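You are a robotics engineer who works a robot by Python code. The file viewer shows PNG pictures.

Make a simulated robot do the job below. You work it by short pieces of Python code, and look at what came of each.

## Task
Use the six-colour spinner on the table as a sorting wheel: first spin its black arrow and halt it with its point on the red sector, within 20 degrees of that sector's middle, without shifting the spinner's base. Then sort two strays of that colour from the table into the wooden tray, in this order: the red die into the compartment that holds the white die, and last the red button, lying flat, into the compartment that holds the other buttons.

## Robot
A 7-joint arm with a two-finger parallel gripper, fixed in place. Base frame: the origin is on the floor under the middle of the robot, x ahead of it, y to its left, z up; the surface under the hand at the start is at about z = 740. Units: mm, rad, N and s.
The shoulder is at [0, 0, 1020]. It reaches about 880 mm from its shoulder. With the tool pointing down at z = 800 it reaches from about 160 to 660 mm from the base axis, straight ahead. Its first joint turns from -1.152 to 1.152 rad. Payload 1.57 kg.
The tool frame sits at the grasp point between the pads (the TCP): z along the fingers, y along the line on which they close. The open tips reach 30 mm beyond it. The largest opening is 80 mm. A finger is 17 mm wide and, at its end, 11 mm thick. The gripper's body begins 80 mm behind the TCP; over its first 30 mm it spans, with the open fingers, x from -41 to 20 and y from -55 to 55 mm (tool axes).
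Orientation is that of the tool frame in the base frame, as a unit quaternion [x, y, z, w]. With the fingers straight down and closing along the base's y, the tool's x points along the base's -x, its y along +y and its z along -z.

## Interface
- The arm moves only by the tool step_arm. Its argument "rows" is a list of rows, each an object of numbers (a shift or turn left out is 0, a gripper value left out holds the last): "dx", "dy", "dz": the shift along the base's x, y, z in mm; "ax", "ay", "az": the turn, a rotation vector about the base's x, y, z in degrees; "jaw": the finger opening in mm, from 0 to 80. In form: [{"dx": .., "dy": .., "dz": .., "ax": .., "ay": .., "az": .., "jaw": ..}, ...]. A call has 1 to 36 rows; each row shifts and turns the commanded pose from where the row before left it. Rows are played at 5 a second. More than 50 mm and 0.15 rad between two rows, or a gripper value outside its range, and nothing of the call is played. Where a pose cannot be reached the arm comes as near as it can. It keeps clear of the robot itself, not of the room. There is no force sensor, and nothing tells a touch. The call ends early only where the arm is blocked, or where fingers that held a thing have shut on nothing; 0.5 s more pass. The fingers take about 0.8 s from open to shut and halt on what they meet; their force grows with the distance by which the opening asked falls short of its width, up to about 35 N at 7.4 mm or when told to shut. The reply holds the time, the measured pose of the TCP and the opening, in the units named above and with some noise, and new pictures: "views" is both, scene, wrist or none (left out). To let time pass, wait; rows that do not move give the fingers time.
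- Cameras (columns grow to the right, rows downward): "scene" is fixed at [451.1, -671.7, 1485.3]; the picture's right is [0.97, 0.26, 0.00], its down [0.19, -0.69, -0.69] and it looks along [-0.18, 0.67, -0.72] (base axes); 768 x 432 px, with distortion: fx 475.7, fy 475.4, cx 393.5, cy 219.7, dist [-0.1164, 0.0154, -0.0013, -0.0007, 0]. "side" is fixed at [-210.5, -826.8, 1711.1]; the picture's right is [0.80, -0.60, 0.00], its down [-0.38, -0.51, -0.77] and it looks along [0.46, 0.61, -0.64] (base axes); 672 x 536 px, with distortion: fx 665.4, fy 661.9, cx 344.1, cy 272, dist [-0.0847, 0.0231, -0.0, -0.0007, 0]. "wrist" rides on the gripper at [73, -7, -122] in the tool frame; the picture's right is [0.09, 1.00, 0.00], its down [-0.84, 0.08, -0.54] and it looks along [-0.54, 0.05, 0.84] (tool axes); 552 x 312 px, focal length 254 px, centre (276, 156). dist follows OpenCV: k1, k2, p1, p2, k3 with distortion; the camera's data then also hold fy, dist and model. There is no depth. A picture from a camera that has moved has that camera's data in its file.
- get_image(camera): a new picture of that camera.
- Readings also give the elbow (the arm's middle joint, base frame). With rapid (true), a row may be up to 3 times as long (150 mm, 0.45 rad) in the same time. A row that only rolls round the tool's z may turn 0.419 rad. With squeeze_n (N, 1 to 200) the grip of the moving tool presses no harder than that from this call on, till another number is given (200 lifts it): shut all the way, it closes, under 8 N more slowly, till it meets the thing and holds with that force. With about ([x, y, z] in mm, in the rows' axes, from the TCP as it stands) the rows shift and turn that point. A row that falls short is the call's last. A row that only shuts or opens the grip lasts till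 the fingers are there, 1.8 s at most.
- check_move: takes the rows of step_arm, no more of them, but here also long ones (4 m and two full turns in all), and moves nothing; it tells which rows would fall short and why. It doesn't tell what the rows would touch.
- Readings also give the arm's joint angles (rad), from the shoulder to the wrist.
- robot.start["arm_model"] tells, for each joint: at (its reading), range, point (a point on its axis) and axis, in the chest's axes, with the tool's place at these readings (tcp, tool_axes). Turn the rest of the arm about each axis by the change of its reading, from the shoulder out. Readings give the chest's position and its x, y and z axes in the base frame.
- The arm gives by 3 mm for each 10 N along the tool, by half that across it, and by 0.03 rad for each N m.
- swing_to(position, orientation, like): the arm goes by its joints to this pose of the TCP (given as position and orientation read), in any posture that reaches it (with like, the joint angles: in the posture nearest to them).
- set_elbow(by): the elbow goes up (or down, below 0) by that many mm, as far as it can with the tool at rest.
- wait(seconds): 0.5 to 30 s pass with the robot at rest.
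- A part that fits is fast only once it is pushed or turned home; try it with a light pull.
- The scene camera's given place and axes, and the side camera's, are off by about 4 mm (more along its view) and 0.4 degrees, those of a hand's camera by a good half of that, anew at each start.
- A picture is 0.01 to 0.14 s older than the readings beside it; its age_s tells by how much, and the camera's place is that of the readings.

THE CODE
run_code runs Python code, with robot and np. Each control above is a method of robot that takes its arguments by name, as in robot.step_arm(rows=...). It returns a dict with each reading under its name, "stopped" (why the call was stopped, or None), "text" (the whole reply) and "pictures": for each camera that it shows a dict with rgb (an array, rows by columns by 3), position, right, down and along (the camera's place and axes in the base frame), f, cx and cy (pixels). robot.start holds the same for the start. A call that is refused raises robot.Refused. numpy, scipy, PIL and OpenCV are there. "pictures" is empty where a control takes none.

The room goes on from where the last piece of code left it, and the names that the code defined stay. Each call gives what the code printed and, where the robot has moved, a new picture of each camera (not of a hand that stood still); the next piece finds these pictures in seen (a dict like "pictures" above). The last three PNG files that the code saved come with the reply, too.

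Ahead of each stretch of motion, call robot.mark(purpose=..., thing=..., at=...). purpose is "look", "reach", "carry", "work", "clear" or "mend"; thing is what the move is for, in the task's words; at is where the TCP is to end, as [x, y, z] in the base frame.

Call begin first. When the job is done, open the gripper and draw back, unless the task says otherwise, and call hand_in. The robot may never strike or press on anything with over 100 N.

Request:
begin()

```text
The code runs in /workdir/runs/start0.
time: 0.0
position: [469.6, 194.1, 1037.3]
orientation: [0.0, 1.0, 0.0, 0.0]
grip_width: 80.1
joint angles: [-0.389, 0.501, 0.134, 1.223, 0.0, 1.283, 0.389]
elbow: [203.8, 84.7, 1311.4]
chest position: [0.1, -0.1, 1020.1]
chest axes: [[1.0, -0.0002, 0.0], [0.0002, 1.0, 0.0], [0.0, 0.0, 1.0]]
at 0 s; pictures: scene, wrist, side
```

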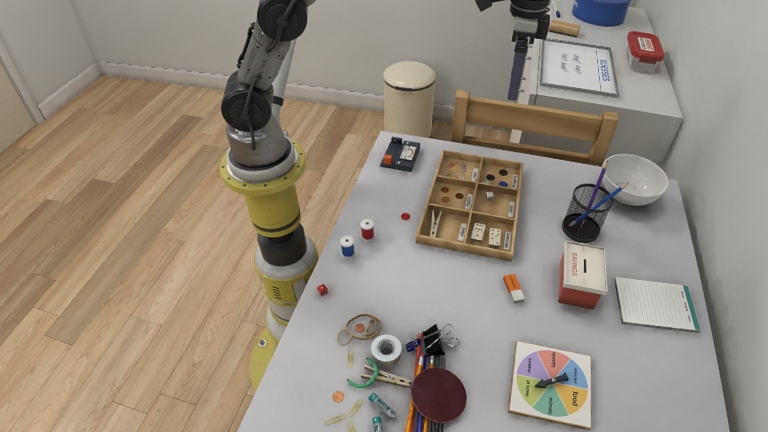

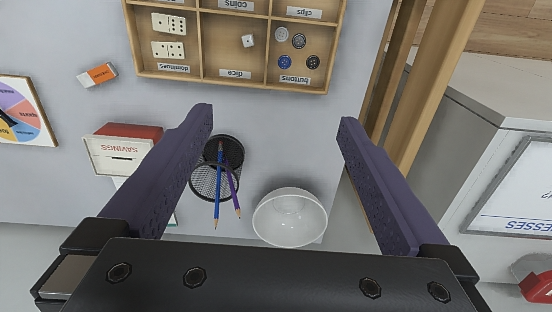

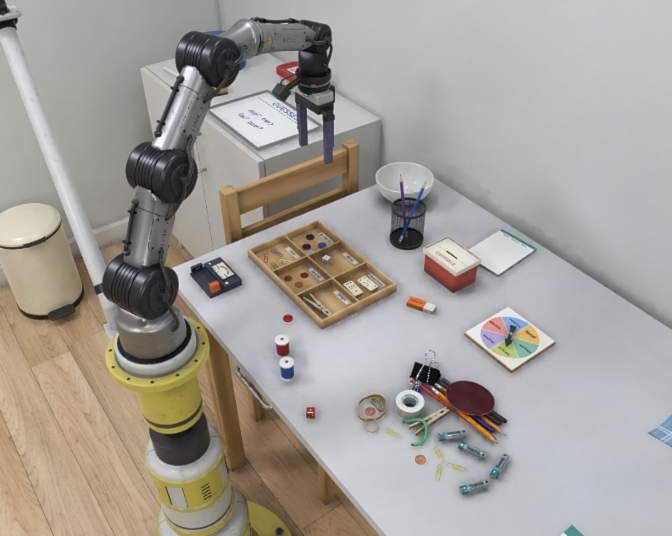

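```python
import cv2, json
from PIL import Image
S=robot.start
print(S.keys())
print(S['text'])
print(S['arm_model'])
for k,p in S['pictures'].items():
    print(k,{a:(b if a!='rgb' else b.shape) for a,b in p.items()})
def crop(p,x0,y0,x1,y1,s,name):
    im=p['rgb'] if isinstance(p,dict) else p
    c=cv2.resize(np.ascontiguousarray(im[y0:y1,x0:x1]),None,fx=s,fy=s,interpolation=cv2.INTER_CUBIC)
    Image.fromarray(c).save(name)
P=S['pictures']
crop(P['scene'],495,330,615,432,8,'a.png')
crop(P['side'],455,295,565,380,8,'b.png')
crop(P['scene'],300,130,540,310,5,'c.png')
```

```text
dict_keys(['stopped', 'text', 'time', 'position', 'orientation', 'grip_width', 'joint angles', 'elbow', 'chest position', 'chest axes', 'pictures', 'arm_model'])
time: 0.0
position: [469.6, 194.1, 1037.3]
orientation: [0.0, 1.0, 0.0, 0.0]
grip_width: 80.1
joint angles: [-0.389, 0.501, 0.134, 1.223, 0.0, 1.283, 0.389]
elbow: [203.8, 84.7, 1311.4]
chest position: [0.1, -0.1, 1020.1]
chest axes: [[1.0, -0.0002, 0.0], [0.0002, 1.0, 0.0], [0.0, 0.0, 1.0]]
{'at': [-0.38903, 0.50039, 0.13456, 1.22278, 0.00052, 1.28282, 0.38868], 'range': [[-1.11701, 1.11701], [-1.46608, 2.05949], [-0.45379, 1.65806], [0.03491, 2.56563], [-2.86234, 2.86234], [-2.00713, 2.00713], [-3.00197, 3.00197]], 'point': [[0.0, 0.0, -118.0], [0.0, 0.0, 0.0], [82.0, 33.6, 162.1], [204.8, 84.0, 293.9], [294.8, 120.8, 295.1], [470.0, 192.7, 239.2], [470.1, 192.7, 173.2]], 'axis': [[0.0, 0.0, -1.0], [-0.3793, 0.9253, 0.0], [-0.3793, 0.9253, 0.0], [-0.3793, 0.9253, 0.0], [0.8874, 0.3638, -0.283], [-0.3791, 0.9253, 0.0005], [0.0007, 0.0009, -1.0]], 'slides': [False, False, False, False, False, False, False], 'tcp': [470.2, 192.9, 18.2], 'tool_axes': [[-1.0, -0.0003, -0.0007], [-0.0003, 1.0, 0.0009], [0.0007, 0.0009, -1.0]]}
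scene {'position': array([ 451.1, -671.7, 1485.3]), 'right': array([0.9662, 0.2578, 0.    ]), 'down': array([ 0.1854, -0.695 , -0.6947]), 'along': array([-0.1791,  0.6713, -0.7193]), 'f': 475.7, 'cx': 393.5, 'cy': 219.7, 'fy': 475.4, 'dist': array([-0.1164,  0.0154, -0.0013, -0.0007,  0.    ]), 'model': 'radial', 'age_s': 0.017, 'rgb': (432, 768, 3)}
wrist {'position': array([ 397.5,  187. , 1158.5]), 'right': array([-9.200e-02,  9.957e-01,  4.000e-04]), 'down': array([0.8368, 0.0772, 0.542 ]), 'along': array([ 0.5397,  0.0503, -0.8404]), 'f': 253.5, 'cx': 276.0, 'cy': 156.0, 'age_s': 0.034, 'rgb': (312, 552, 3)}
side {'position': array([-210.5, -826.8, 1711.1]), 'right': array([ 0.8018, -0.5976,  0.    ]), 'down': array([-0.3836, -0.5146, -0.7668]), 'along': array([ 0.4583,  0.6149, -0.6418]), 'f': 665.4, 'cx': 344.1, 'cy': 272.0, 'fy': 661.9, 'dist': array([-0.0847,  0.0231, -0.    , -0.0007,  0.    ]), 'model': 'radial', 'age_s': 0.042, 'rgb': (536, 672, 3)}
at 0 s; pictures: a.png, b.png, c.png
```

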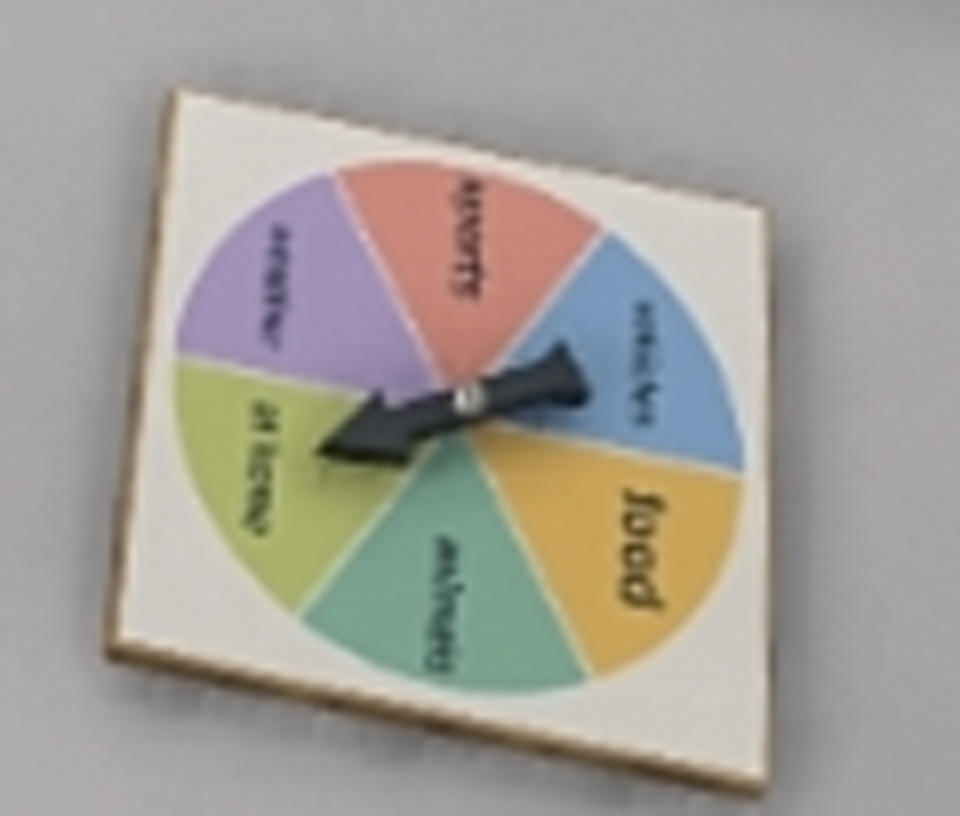

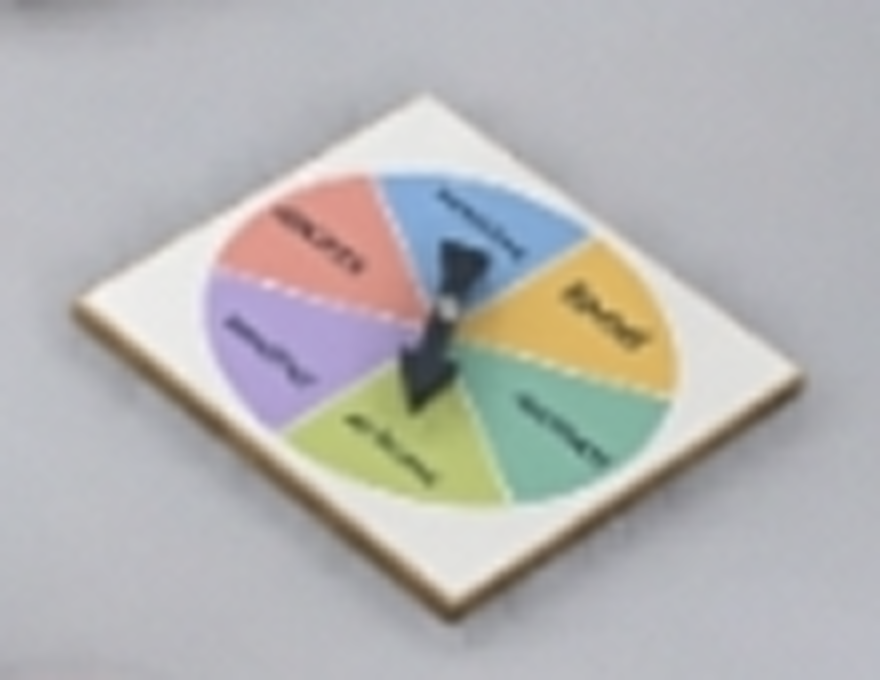

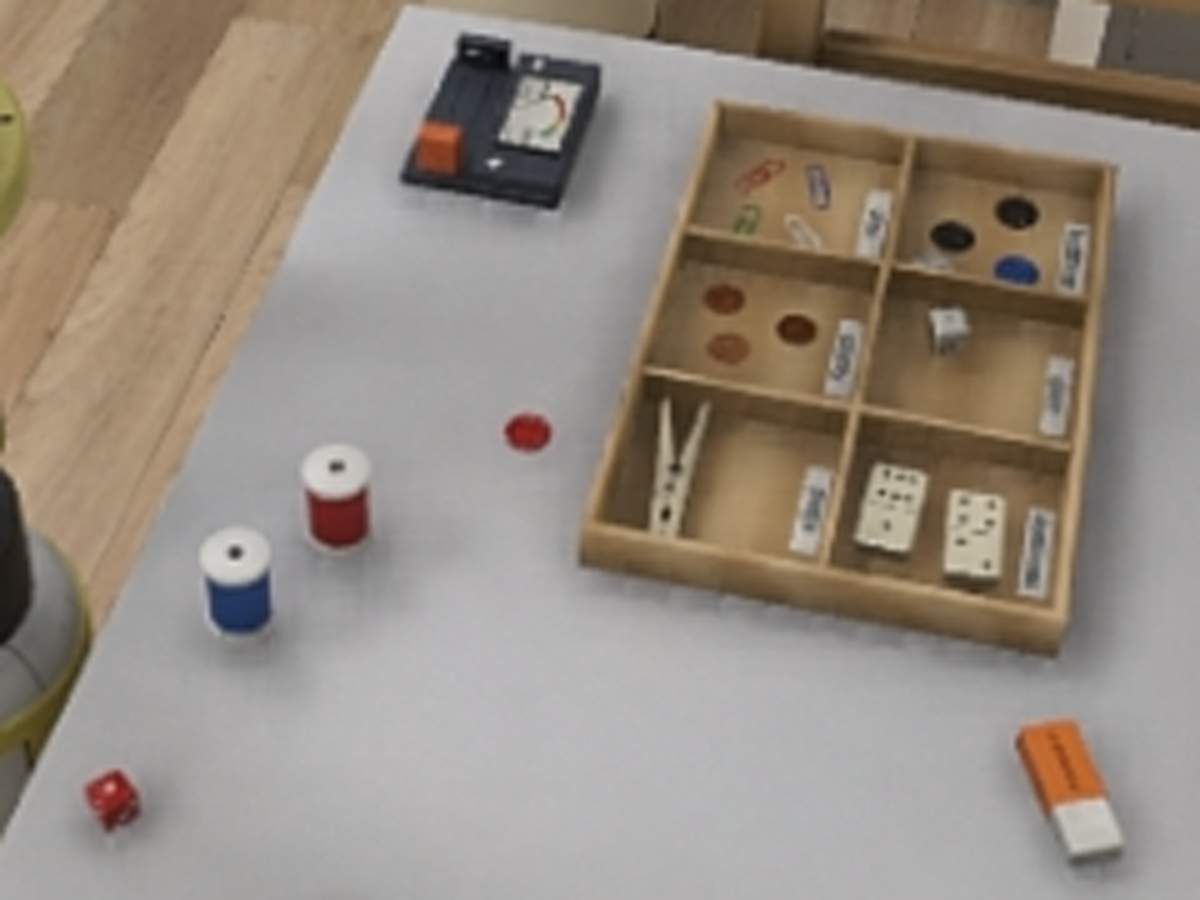

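```python
def KD(p):
    K=np.array([[p['f'],0,p['cx']],[0,p.get('fy',p['f']),p['cy']],[0,0,1.]])
    D=np.array(p.get('dist',np.zeros(5)),float)
    return K,D
def Rm(p):
    R=np.array([p['right'],p['down'],p['along']],float)
    u,s,vt=np.linalg.svd(R); return u@vt
def ray(p,uv):
    K,D=KD(p)
    n=cv2.undistortPointsIter(np.array([[uv]],float),K,D,None,None,(3,50,1e-9))[0,0]
    d=Rm(p).T@np.array([n[0],n[1],1]); return np.array(p['position'],float),d/np.linalg.norm(d)
def onz(p,uv,z):
    o,d=ray(p,uv); return o+d*(z-o[2])/d[2]
def proj(p,X):
    K,D=KD(p); X=np.atleast_2d(np.array(X,float))
    c=(X-p['position'])@Rm(p).T
    return cv2.projectPoints(c,np.zeros(3),np.zeros(3),K,D)[0][:,0]
def tri(*obs):
    A=np.zeros((3,3));b=np.zeros(3);rs=[ray(p,uv) for p,uv in obs]
    for o,d in rs:
        M=np.eye(3)-np.outer(d,d);A+=M;b+=M@o
    X=np.linalg.solve(A,b)
    return X,[float(np.linalg.norm(np.cross(X-o,d))) for o,d in rs]
def un(x0,y0,s,u,v): return (x0+(u+.5)/s-.5,y0+(v+.5)/s-.5)
np.set_printoptions(precision=2,suppress=True)
A=lambda u,v:un(495,330,8,u,v); B=lambda u,v:un(455,295,8,u,v)
pairs={'c1':((174,88),(73,305)),'c2':((774,208),(428,92)),'c3':((768,780),(805,371)),'c4':((107,642),(453,604)),'hub':((468,397),(447,309)),'tip':((316,455),(415,416)),'tail':((577,370),(465,247)),'rp':((335,171),(213,268)),'rb':((605,230),(374,175))}
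for k,(a,b) in pairs.items():
    print(k,tri((P['scene'],A(*a)),(P['side'],B(*b))))
crop(P['side'],235,210,415,430,5,'a.png')
crop(P['wrist'],100,0,360,110,5,'b.png')
crop(P['wrist'],0,50,180,200,6,'c.png')
```

```text
c1 (array([ 551.01, -212.93,  753.8 ]), [3.2305246622220705, 3.230524662222152])
c2 (array([ 680.88, -213.63,  756.24]), [2.8995166148891958, 2.899516614889304])
c3 (array([ 679.55, -342.39,  757.48]), [2.640513547798, 2.64051354779784])
c4 (array([ 549.61, -343.21,  758.24]), [3.3601346448354974, 3.360134644835649])
hub (array([ 614.99, -278.77,  766.93]), [3.0554259217278634, 3.0554259217278834])
tip (array([ 586.58, -295.55,  760.42]), [2.8549074064578135, 2.8549074064579814])
tail (array([ 637.7 , -265.21,  763.95]), [3.646838868643352, 3.6468388686431683])
rp (array([ 586.45, -226.97,  757.08]), [3.2190720021183004, 3.2190720021182817])
rb (array([ 644.19, -228.31,  757.96]), [3.0476872778596897, 3.0476872778596893])
at 0 s; pictures: a.png, b.png, c.png
```

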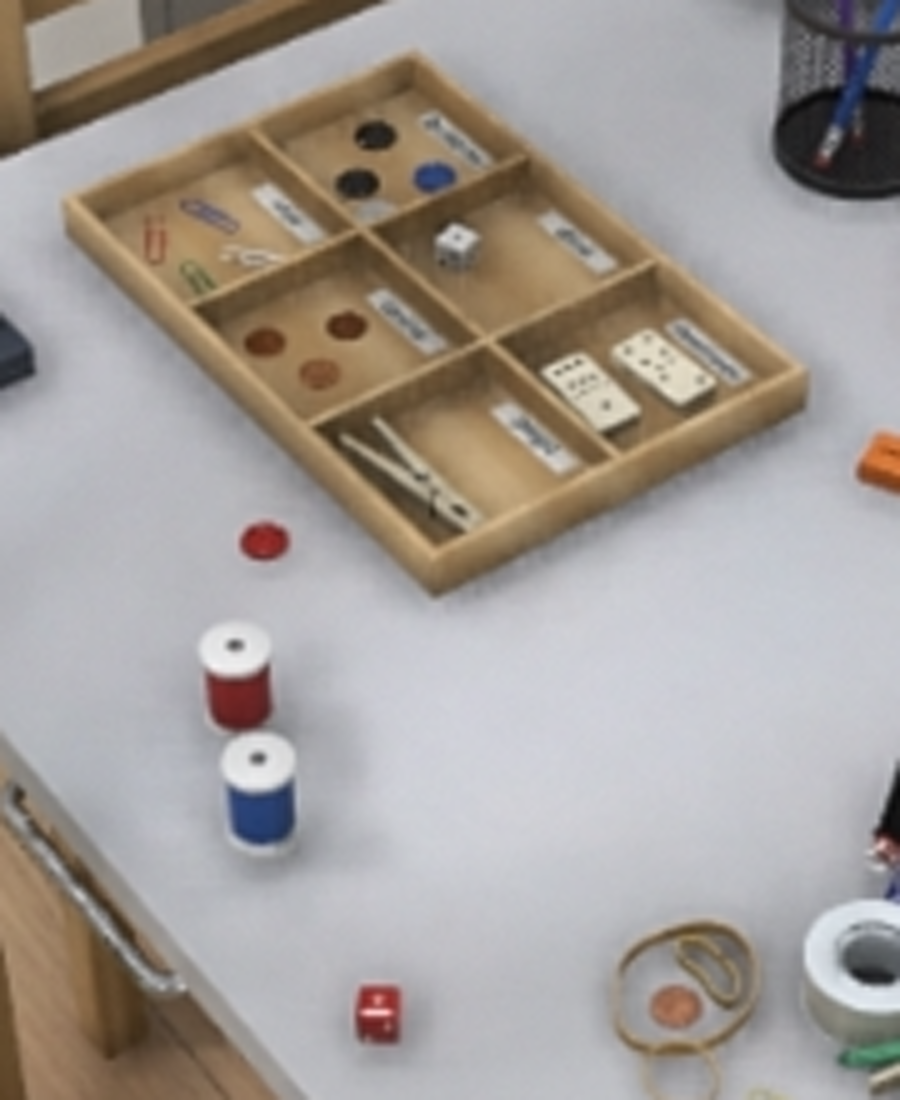

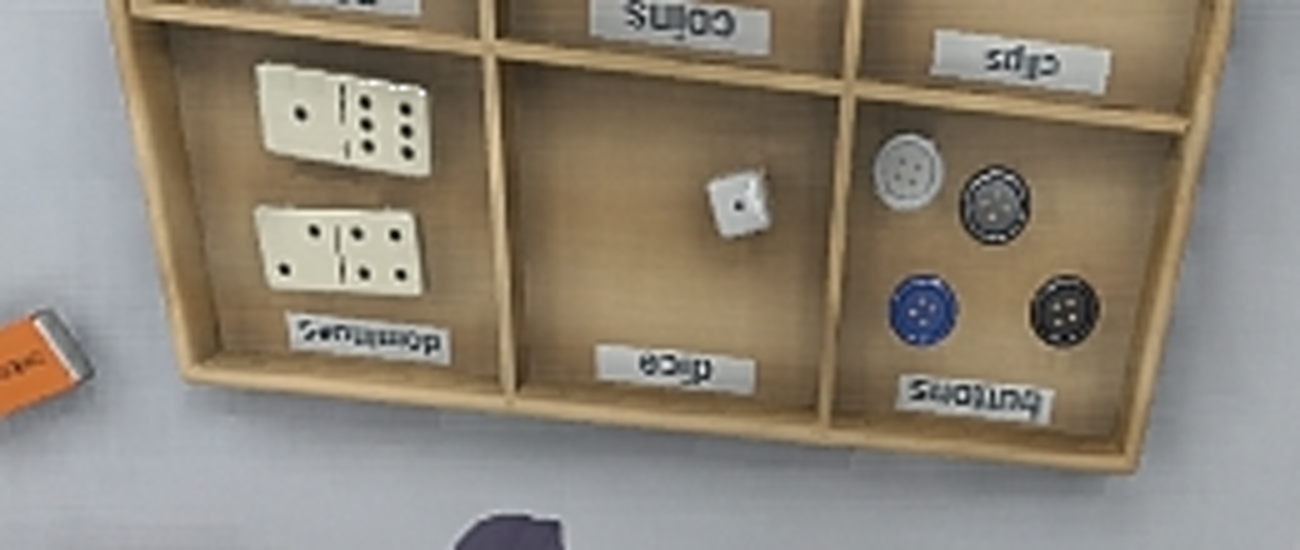

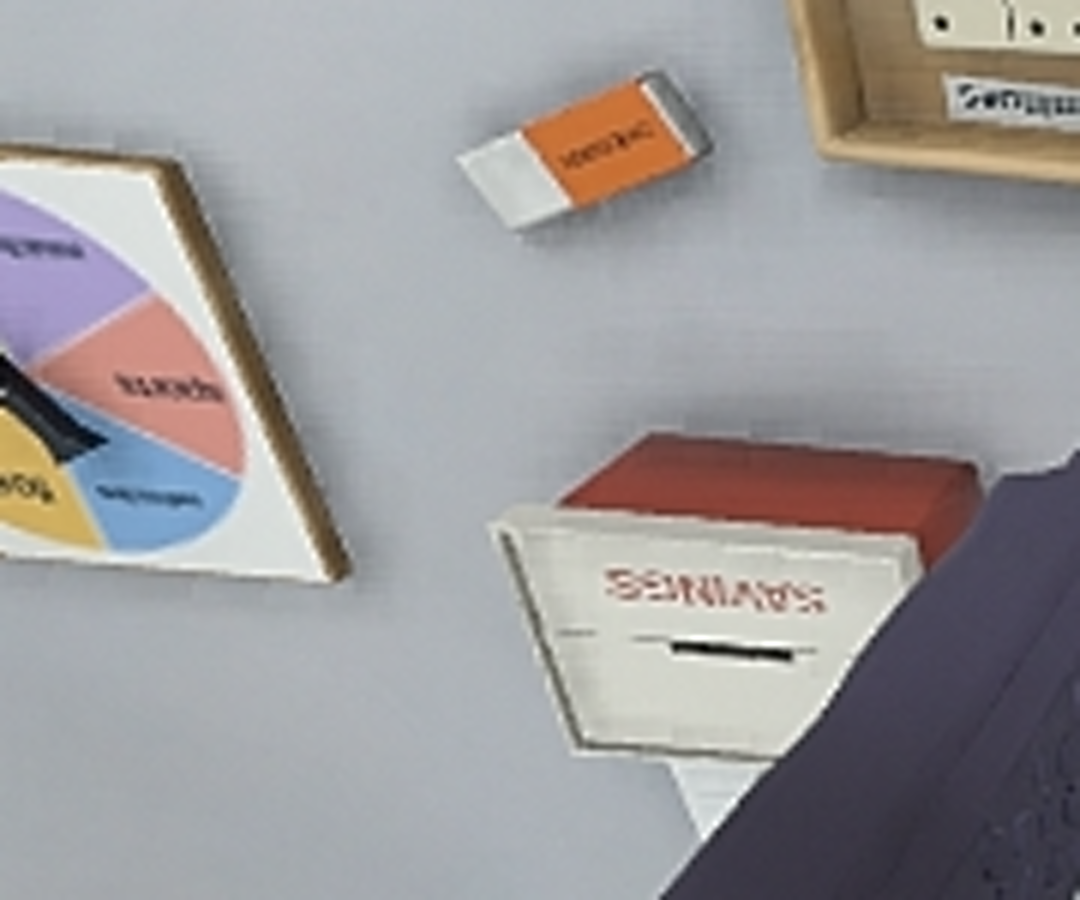

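```python
from scipy.spatial.transform import Rotation as Rot
from scipy.optimize import least_squares
C=lambda u,v:un(300,130,5,u,v); D_=lambda u,v:un(235,210,5,u,v); W1=lambda u,v:un(100,0,5,u,v); W2=lambda u,v:un(0,50,6,u,v)
cams={'scene':P['scene'],'side':P['side'],'w0':P['wrist']}
obs={}
for k,(a,b) in pairs.items(): obs[k]={'scene':A(*a),'side':B(*b)}
obs['c1']['w0']=W2(162,172);obs['c2']['w0']=W2(334,581);obs['rp']['w0']=W2(153,291);obs['rb']['w0']=W2(243,479)
for k,a,b,c in [('t++',(1116,166),(414,52),(1138,472)),('t+-',(1066,620),(806,370),(184,380)),('t--',(582,527),(436,560),None),('t-+',(716,100),(65,202),None),
 ('bk1',(1016,212),(374,135),(1064,311)),('bk2',(952,236),(357,183),(995,205)),('blue',(1016,270),(435,177),(923,310)),('wdie',(948,318),(456,238),(738,205)),
 ('x1',(887,264),(364,229),(850,88)),('x2',(855,406),(487,339),(490,47)),('rbut',(528,432),(265,541),None),('sr',(336,466),(235,645),None),('sb',(235,552),(258,758),None),('rdie',(110,789),(379,999),None),
 ('dom1',(886,526),(605,405),(300,113))]:
    obs[k]={'scene':C(*a),'side':D_(*b)}
    if c: obs[k]['w0']=W1(*c)
def corr(p,x):
    # x: 3 shift in camera axes, 3 rotation (deg) in camera axes
    R=Rm(p); q=dict(p)
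    q['position']=np.array(p['position'],float)+R.T@x[:3]
    R2=Rot.from_rotvec(np.radians(x[3:6])).as_matrix()@R
    q['right'],q['down'],q['along']=R2
    return q
def BA(extra=None,verbose=True):
    names=list(obs); X0=np.array([tri(*[(cams[c],uv) for c,uv in obs[k].items()])[0] for k in names])
    ws=[c for c in cams if c[0]=='w']
    n0=18+6*len(ws)
    def get(x):
        cc={'scene':corr(cams['scene'],x[0:6]),'side':corr(cams['side'],x[6:12])}
        for i,w in enumerate(ws): cc[w]=corr(cams[w],x[12:18]+x[18+6*i:24+6*i])
        return cc,dict(zip(names,x[n0:].reshape(-1,3)))
    def res(x):
        cc,X=get(x); r=[]
        for c in cc:
            ks=[k for k in names if c in obs[k]]
            if ks: r+=list(((proj(cc[c],[X[k] for k in ks])-np.array([obs[k][c] for k in ks]))/(0.35 if c[0]=='s' else 0.5)).ravel())
        r+=list(x[0:6]/[3,3,5,.3,.3,.3])+list(x[6:12]/[3,3,5,.3,.3,.3])+list(x[12:18]/[1.6,1.6,2.5,.17,.17,.17])
        for i in range(len(ws)): r+=list(x[18+6*i:24+6*i]/[.3,.3,.3,.05,.05,.05])
        if extra: r+=list(extra(X))
        return np.array(r)
    s=least_squares(res,np.r_[np.zeros(n0),X0.ravel()],loss='soft_l1',f_scale=2)
    cc,X=get(s.x)
    if verbose:
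        print(s.x[:18].reshape(3,6),s.cost)
        for k in names: print(k,X[k],{c:round(float(np.linalg.norm(proj(cc[c],X[k])[0]-obs[k][c])),1) for c in obs[k]})
    return cc,X,s.x
def ex(X):
    z=np.array([X[k][2] for k in ['c1','c2','c3','c4','rp','rb']]); z2=np.array([X[k][2] for k in ['t++','t+-','t--','t-+']])
    return np.r_[(z-z.mean())/.3,(z2-z2.mean())/.5]
cc,X,xx=BA(ex)
p0=np.array(S['position'])
for tgt in [(615,-279,785),(590,-290,785),(600,-250,785),(570,-279,785)]:
    d=np.array(tgt)-p0
    print(robot.check_move(rows=[dict(dx=d[0],dy=d[1],dz=d[2])])['text'])
```

```text
[[ 0.63  0.17  4.37 -0.48 -0.17 -0.29]
 [-1.18  1.26 -2.09  0.05  0.16 -0.13]
 [-0.21  0.57 -0.47  0.06 -0.02  0.18]] 18.297375328451345
c1 [ 551.74 -204.2   747.95] {'scene': 0.3, 'side': 0.8, 'w0': 0.9}
c2 [ 682.25 -205.23  748.28] {'scene': 0.3, 'side': 0.1, 'w0': 0.7}
c3 [ 681.14 -334.57  748.29] {'scene': 0.1, 'side': 0.2}
c4 [ 550.44 -334.66  748.34] {'scene': 0.2, 'side': 0.3}
hub [ 616.27 -270.29  758.3 ] {'scene': 0.0, 'side': 0.0}
tip [ 587.46 -287.15  751.93] {'scene': 0.2, 'side': 0.2}
tail [ 639.34 -256.61  754.94] {'scene': 0.3, 'side': 0.3}
rp [ 587.28 -218.37  748.53] {'scene': 0.4, 'side': 0.2, 'w0': 0.9}
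rb [ 646.3  -218.79  748.31] {'scene': 0.1, 'side': 0.1, 'w0': 0.1}
t++ [526.79 281.02 763.18] {'scene': 0.2, 'side': 0.1, 'w0': 0.2}
t+- [526.09 -17.86 763.31] {'scene': 0.1, 'side': 0.1, 'w0': 0.0}
t-- [328.37 -17.92 763.5 ] {'scene': 0.4, 'side': 0.3}
t-+ [328.95 280.34 763.32] {'scene': 0.3, 'side': 0.3}
bk1 [482.96 251.58 748.59] {'scene': 0.2, 'side': 0.3, 'w0': 0.1}
bk2 [454.99 225.7  748.37] {'scene': 0.2, 'side': 0.2, 'w0': 0.0}
blue [487.03 207.65 748.71] {'scene': 0.0, 'side': 0.1, 'w0': 0.1}
wdie [459.73 150.78 761.62] {'scene': 0.2, 'side': 0.3, 'w0': 0.4}
x1 [427.81 180.15 762.64] {'scene': 0.1, 'side': 0.3, 'w0': 0.3}
x2 [426.99  82.46 763.21] {'scene': 0.2, 'side': 0.2, 'w0': 0.1}
rbut [289.08  50.16 744.12] {'scene': 0.1, 'side': 0.1}
sr [226.81 -28.73 784.98] {'scene': 0.0, 'side': 0.0}
sb [201.81 -83.8  784.75] {'scene': 0.0, 'side': 0.0}
rdie [ 184.75 -187.15  758.09] {'scene': 0.2, 'side': 0.2}
dom1 [449.19  25.04 753.15] {'scene': 0.1, 'side': 0.2, 'w0': 0.1}
would fall short: row 1 (row 1: the arm is stretched; short by 20.0 mm and 0.0 rad; no clear posture reaches the last pose from here; it does with the tool turned by [0.0, -0.524, 0.0] rad about the base axes)
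every row is in reach
every row is in reach
every row is in reach
at 0 s; pictures: scene, wrist, side
```

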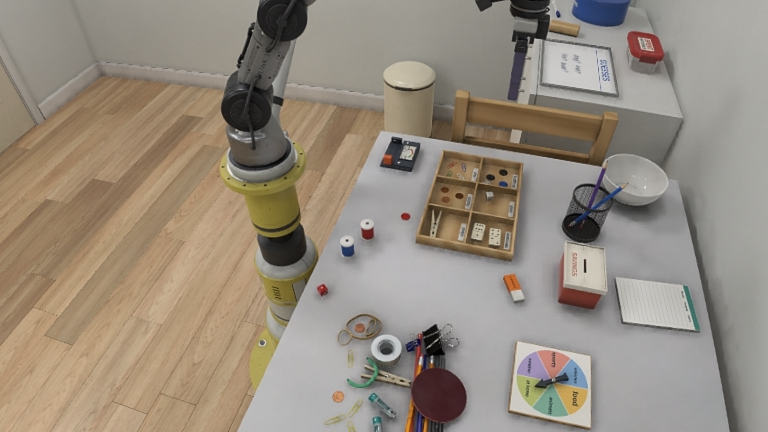

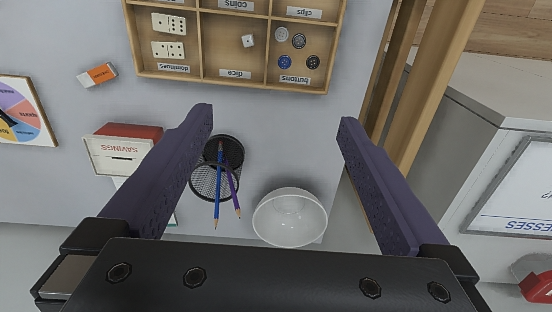

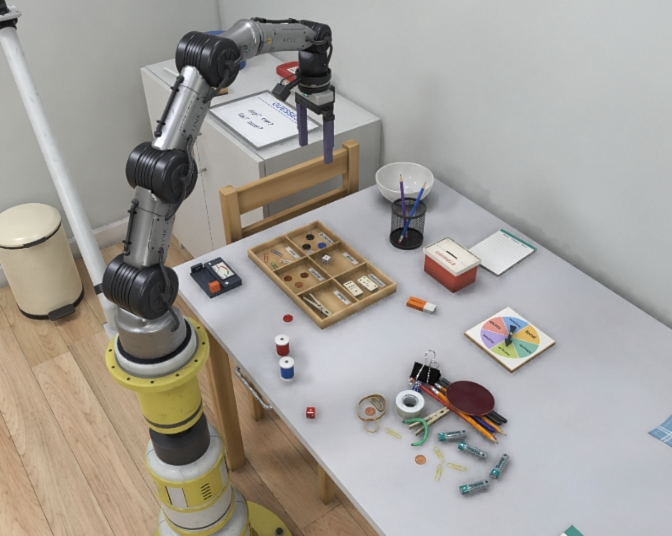

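```python
def grab(cam,n=8):
    ps=[robot.get_image(camera=cam)['pictures'][cam] for i in range(n)]
    q=dict(ps[0]); q['rgb']=np.clip(np.mean([p['rgb'].astype(float) for p in ps],0)+.5,0,255).astype(np.uint8)
    for k in ['position','right','down','along']: q[k]=np.mean([p[k] for p in ps],0)
    if cam=='wrist': print('pos sd',np.std([p['position'] for p in ps],0),'ax sd',np.std([p['along'] for p in ps],0)*1000)
    return q
r=robot.get_image(camera='wrist'); print(r.keys(), r['text'])
w=grab('wrist',4); print(w['position'],w['along'])
crop(w,150,90,400,200,5,'a.png')
crop(P['side'],260,50,360,175,8,'b.png')
crop(P['scene'],470,0,570,150,7,'c.png')
def rows_to(p_from,R_from,p_to,R_to):
    d=np.array(p_to,float)-p_from; a=np.degrees((R_to*R_from.inv()).as_rotvec())
    return dict(dx=d[0],dy=d[1],dz=d[2],ax=a[0],ay=a[1],az=a[2])
R0=Rot.from_quat([0,1,0,0])
def ori(yaw,lean=0,az=None):
    az=yaw if az is None else az
    ax=np.array([np.sin(np.radians(az)),-np.cos(np.radians(az)),0])
    return Rot.from_rotvec(ax*np.radians(lean))*Rot.from_euler('z',yaw,degrees=True)*R0
for lean in [4,5,6,7,8,10]:
    R=ori(-25,lean); tip=np.array([612,-300,750]); t=tip-R.apply([0,0,30])
    print(lean,t,robot.check_move(rows=[rows_to(p0,R0,t,R)])['text'])
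```

```text
dict_keys(['stopped', 'text', 'taken', 'pictures']) taken
pos sd [0. 0. 0.] ax sd [0. 0. 0.]
[ 397.5  187.  1158.5] [ 0.54  0.05 -0.84]
4 [ 610.1  -299.12  779.93] every row is in reach
5 [ 609.63 -298.89  779.89] every row is in reach
6 [ 609.16 -298.67  779.84] every row is in reach
7 [ 608.69 -298.45  779.78] every row is in reach
8 [ 608.22 -298.24  779.71] every row is in reach
10 [ 607.28 -297.8   779.54] every row is in reach
at 0 s; pictures: scene, wrist, side, a.png, b.png, c.png
```

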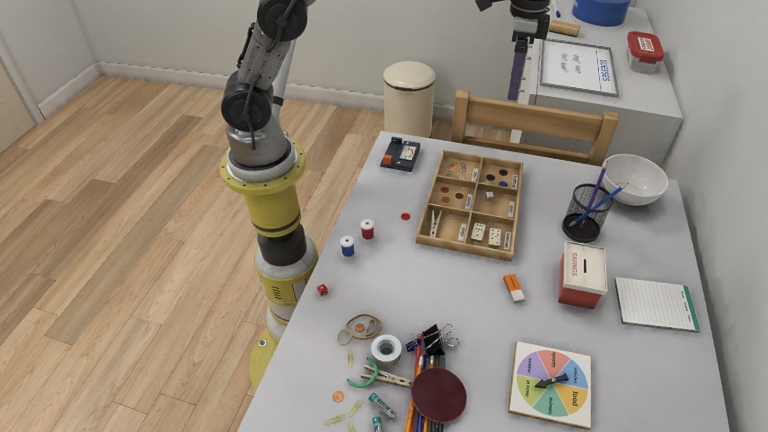

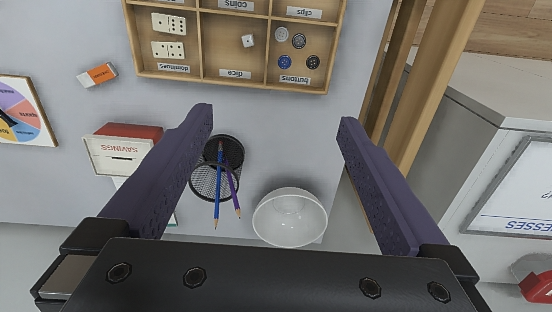

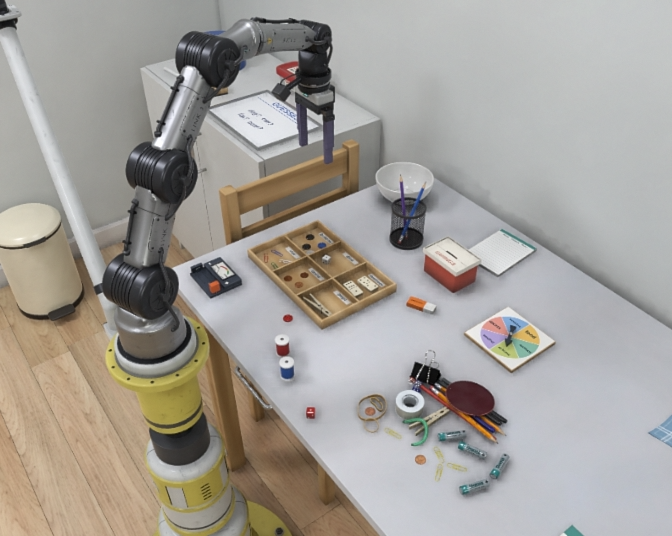

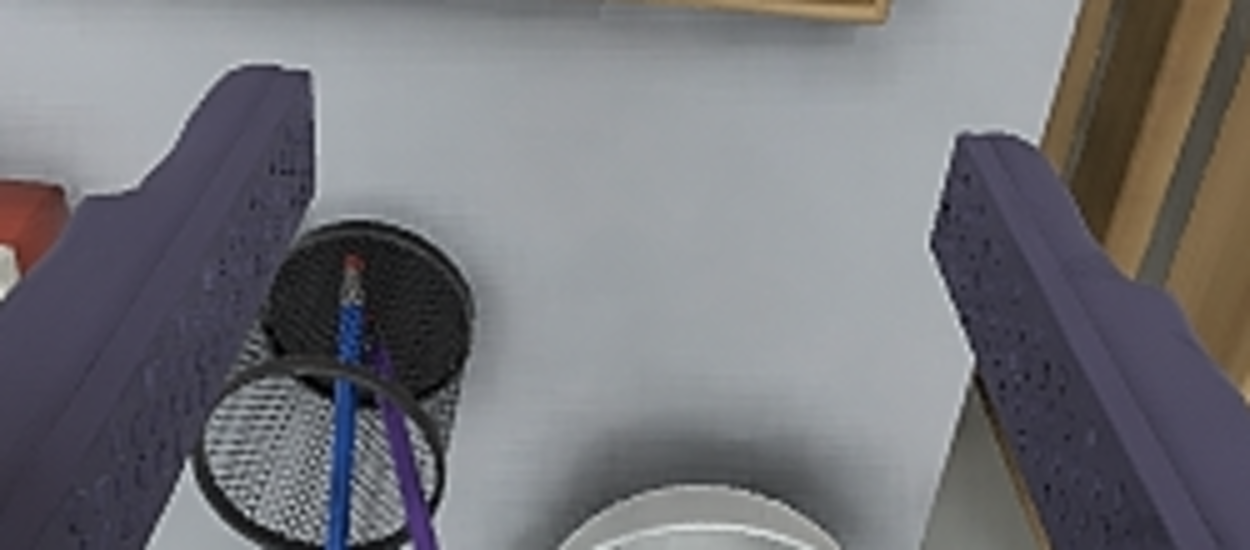

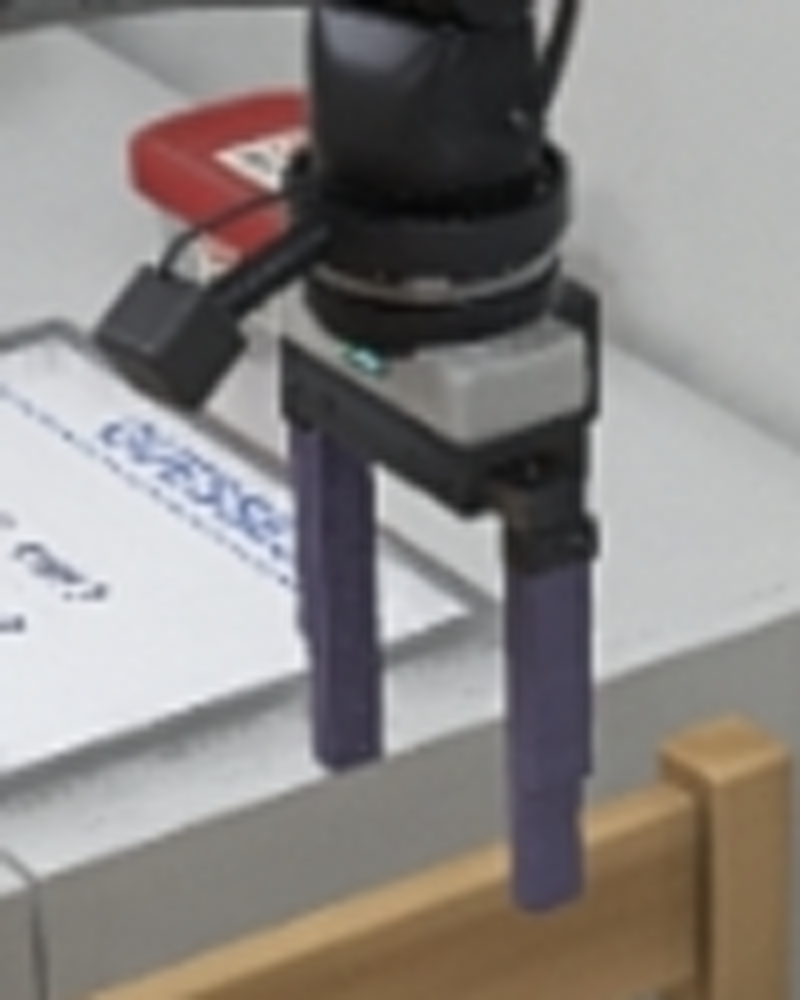

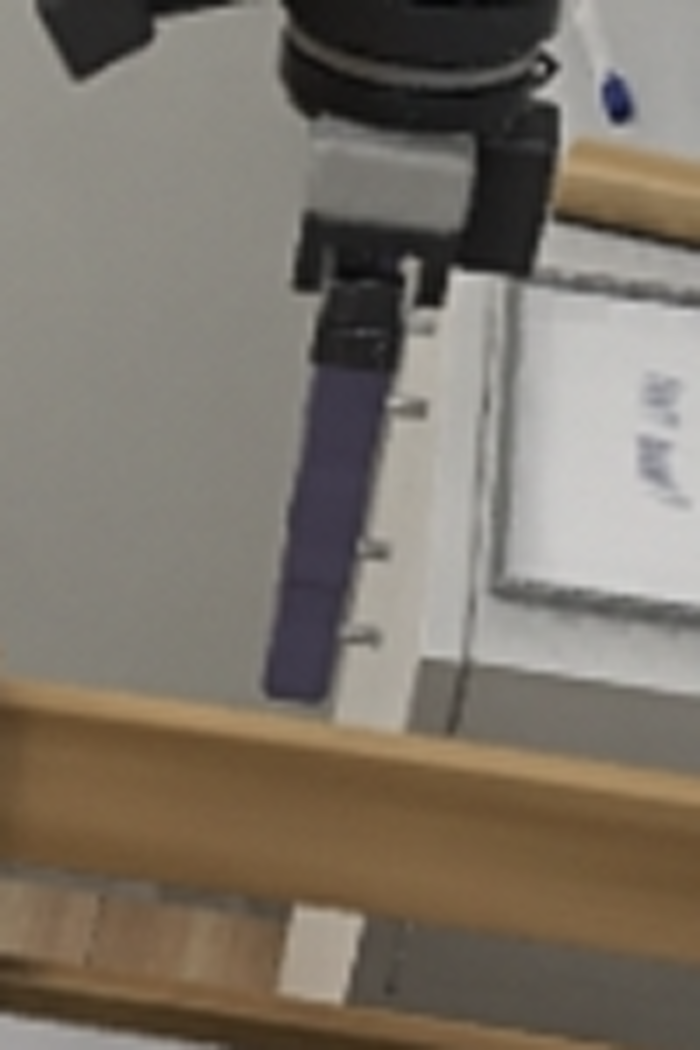

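```python
def tool2base(r,pts):
    return np.array(r['position'])+Rot.from_quat(r['orientation']).apply(pts)
tips=[[8.5,-40,30],[-8.5,-40,30],[8.5,40,30],[-8.5,40,30]]
print((proj(P['wrist'],tool2base(S,tips))-[150,90]+.5)*5-.5)
cmd={'p':p0.copy(),'R':R0,'jaw':80.}
def play(poses,jaws=None,views='none',check=True,**kw):
    rows=[];p,R=cmd['p'],cmd['R']
    for i,(q,Q) in enumerate(poses):
        row={k:float(v) for k,v in rows_to(p,R,q,Q).items()}
        if jaws is not None and jaws[i] is not None: row['jaw']=float(jaws[i])
        rows.append(row);p,R=np.array(q,float),Q
    if check:
        t=robot.check_move(rows=rows)['text']
        if 'every row' not in t: raise Exception(t)
    r=robot.step_arm(rows=rows,**kw)
    cmd['p'],cmd['R']=p,R
    e=np.degrees((Rot.from_quat(r['orientation'])*R.inv()).as_rotvec())
    print(r['text'],'\nstopped',r['stopped'],'cmd',p,'err',np.array(r['position'])-p,e)
    global last; last=r
    return r
def ease(n,ramp=3):
    v=np.minimum(np.minimum(np.arange(n)+.6,n-np.arange(n)-.4)/ramp,1); return np.cumsum(v)/v.sum()
def path(ctrl,R_to,step=42,ramp=3,nmin=3,rot_span=(0,1)):
    # Bezier from the commanded pose through control points
    from math import comb
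    c=np.array([cmd['p']]+[np.array(x,float) for x in ctrl]);m=len(c)-1
    t=np.linspace(0,1,400);b=sum(comb(m,i)*np.outer(t**i*(1-t)**(m-i),c[i]) for i in range(m+1))
    s=np.r_[0,np.cumsum(np.linalg.norm(np.diff(b,axis=0),axis=1))]
    rv=(R_to*cmd['R'].inv()).as_rotvec()
    n=nmin
    while True:
        e=ease(n,ramp);mx=np.diff(np.r_[0,e]).max()
        if mx*s[-1]<=step and mx*np.linalg.norm(rv)/(rot_span[1]-rot_span[0])<=.13: break
        n+=1
    return [(np.array([np.interp(u*s[-1],s,b[:,k]) for k in range(3)]),Rot.from_rotvec(rv*np.clip((u-rot_span[0])/(rot_span[1]-rot_span[0]),0,1))*cmd['R']) for u in e]
Rs=ori(0,5.5,-25)
t=np.array([606,-302,785])-Rs.apply([0,0,30])
ps=path([(540,-120,1010),(590,-290,920),t],Rs)
print(len(ps))
n=len(ps)
r1=play(ps,jaws=[max(0,80-16*max(0,i-3)) for i in range(n)])
```

```text
[[325.08  83.88]
 [330.01 204.11]
 [949.21 137.74]
 [920.91 252.32]]
17
time: 3.9
position: [604.5, -301.9, 816.4]
orientation: [-0.002, 0.999, -0.018, 0.04]
grip_width: 0.0
joint angles: [0.463, 1.346, -0.003, 0.459, 0.003, 1.251, -0.468]
elbow: [327.0, -162.3, 1074.8]
joints allow a turn about the tool's z of: [3.491, -2.443]
chest position: [0.1, -0.1, 1020.1]
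chest axes: [[1.0, 0.0, 0.0], [0.0, 1.0, 0.0], [0.0, 0.0, 1.0]] 
stopped None cmd [ 603.39 -300.78  814.86] err [ 1.11 -1.12  1.54] [0.25 0.4  0.23]
at 4 s; pictures: scene, wrist, side
```

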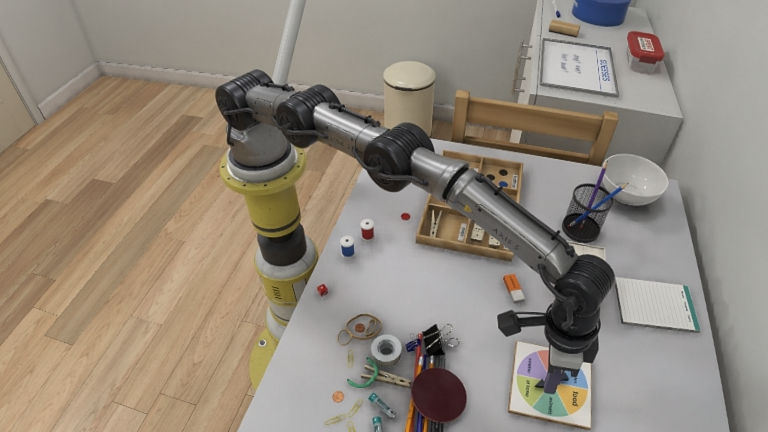

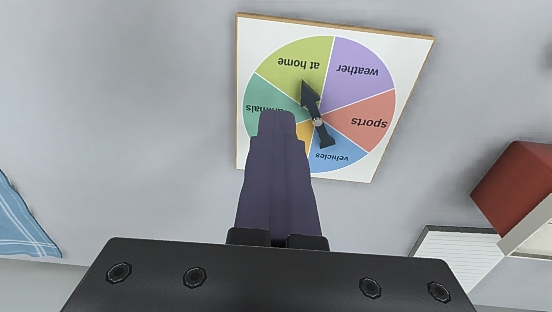

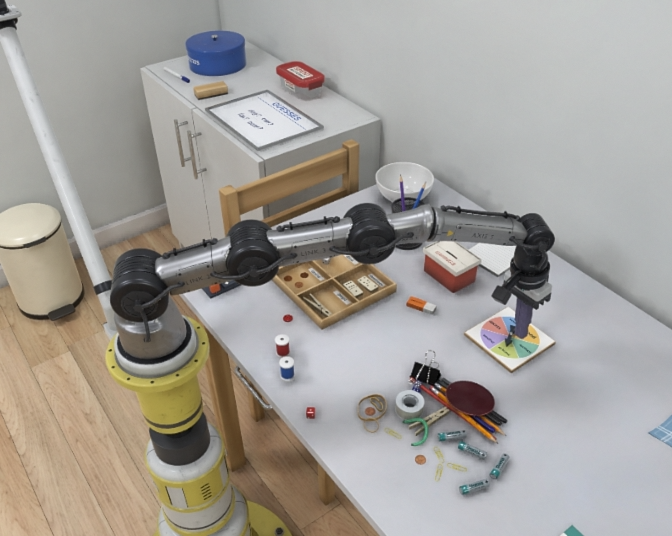

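```python
robot.mark(purpose='reach',thing="spinner's black arrow",at=[604,-301,781])
V1=dict(seen)
crop(V1['wrist'],225,0,445,195,5,'a.png')
crop(V1['wrist'],250,70,350,160,11,'b.png')
crop(V1['side'],455,295,565,380,8,'c.png')
print(V1['wrist']['position'],V1['wrist']['along']*100,V1['wrist']['age_s'])
for k in pairs: print(k,(proj(V1['wrist'],X[k])-[225,0]+.5)*5-.5)
```

```text
[ 523.5 -302.9  932.6] [ 60.72   2.13 -79.42] 0.019
c1 [[1049.89  173.66]]
c2 [[725.79 903.37]]
c3 [[ 57.63 831.8 ]]
c4 [[54.62 49.68]]
hub [[461.7  593.14]]
tip [[380.27 383.59]]
tail [[514.59 712.98]]
rp [[843.15 424.53]]
rb [[714.75 746.33]]
at 4 s; pictures: a.png, b.png, c.png
```

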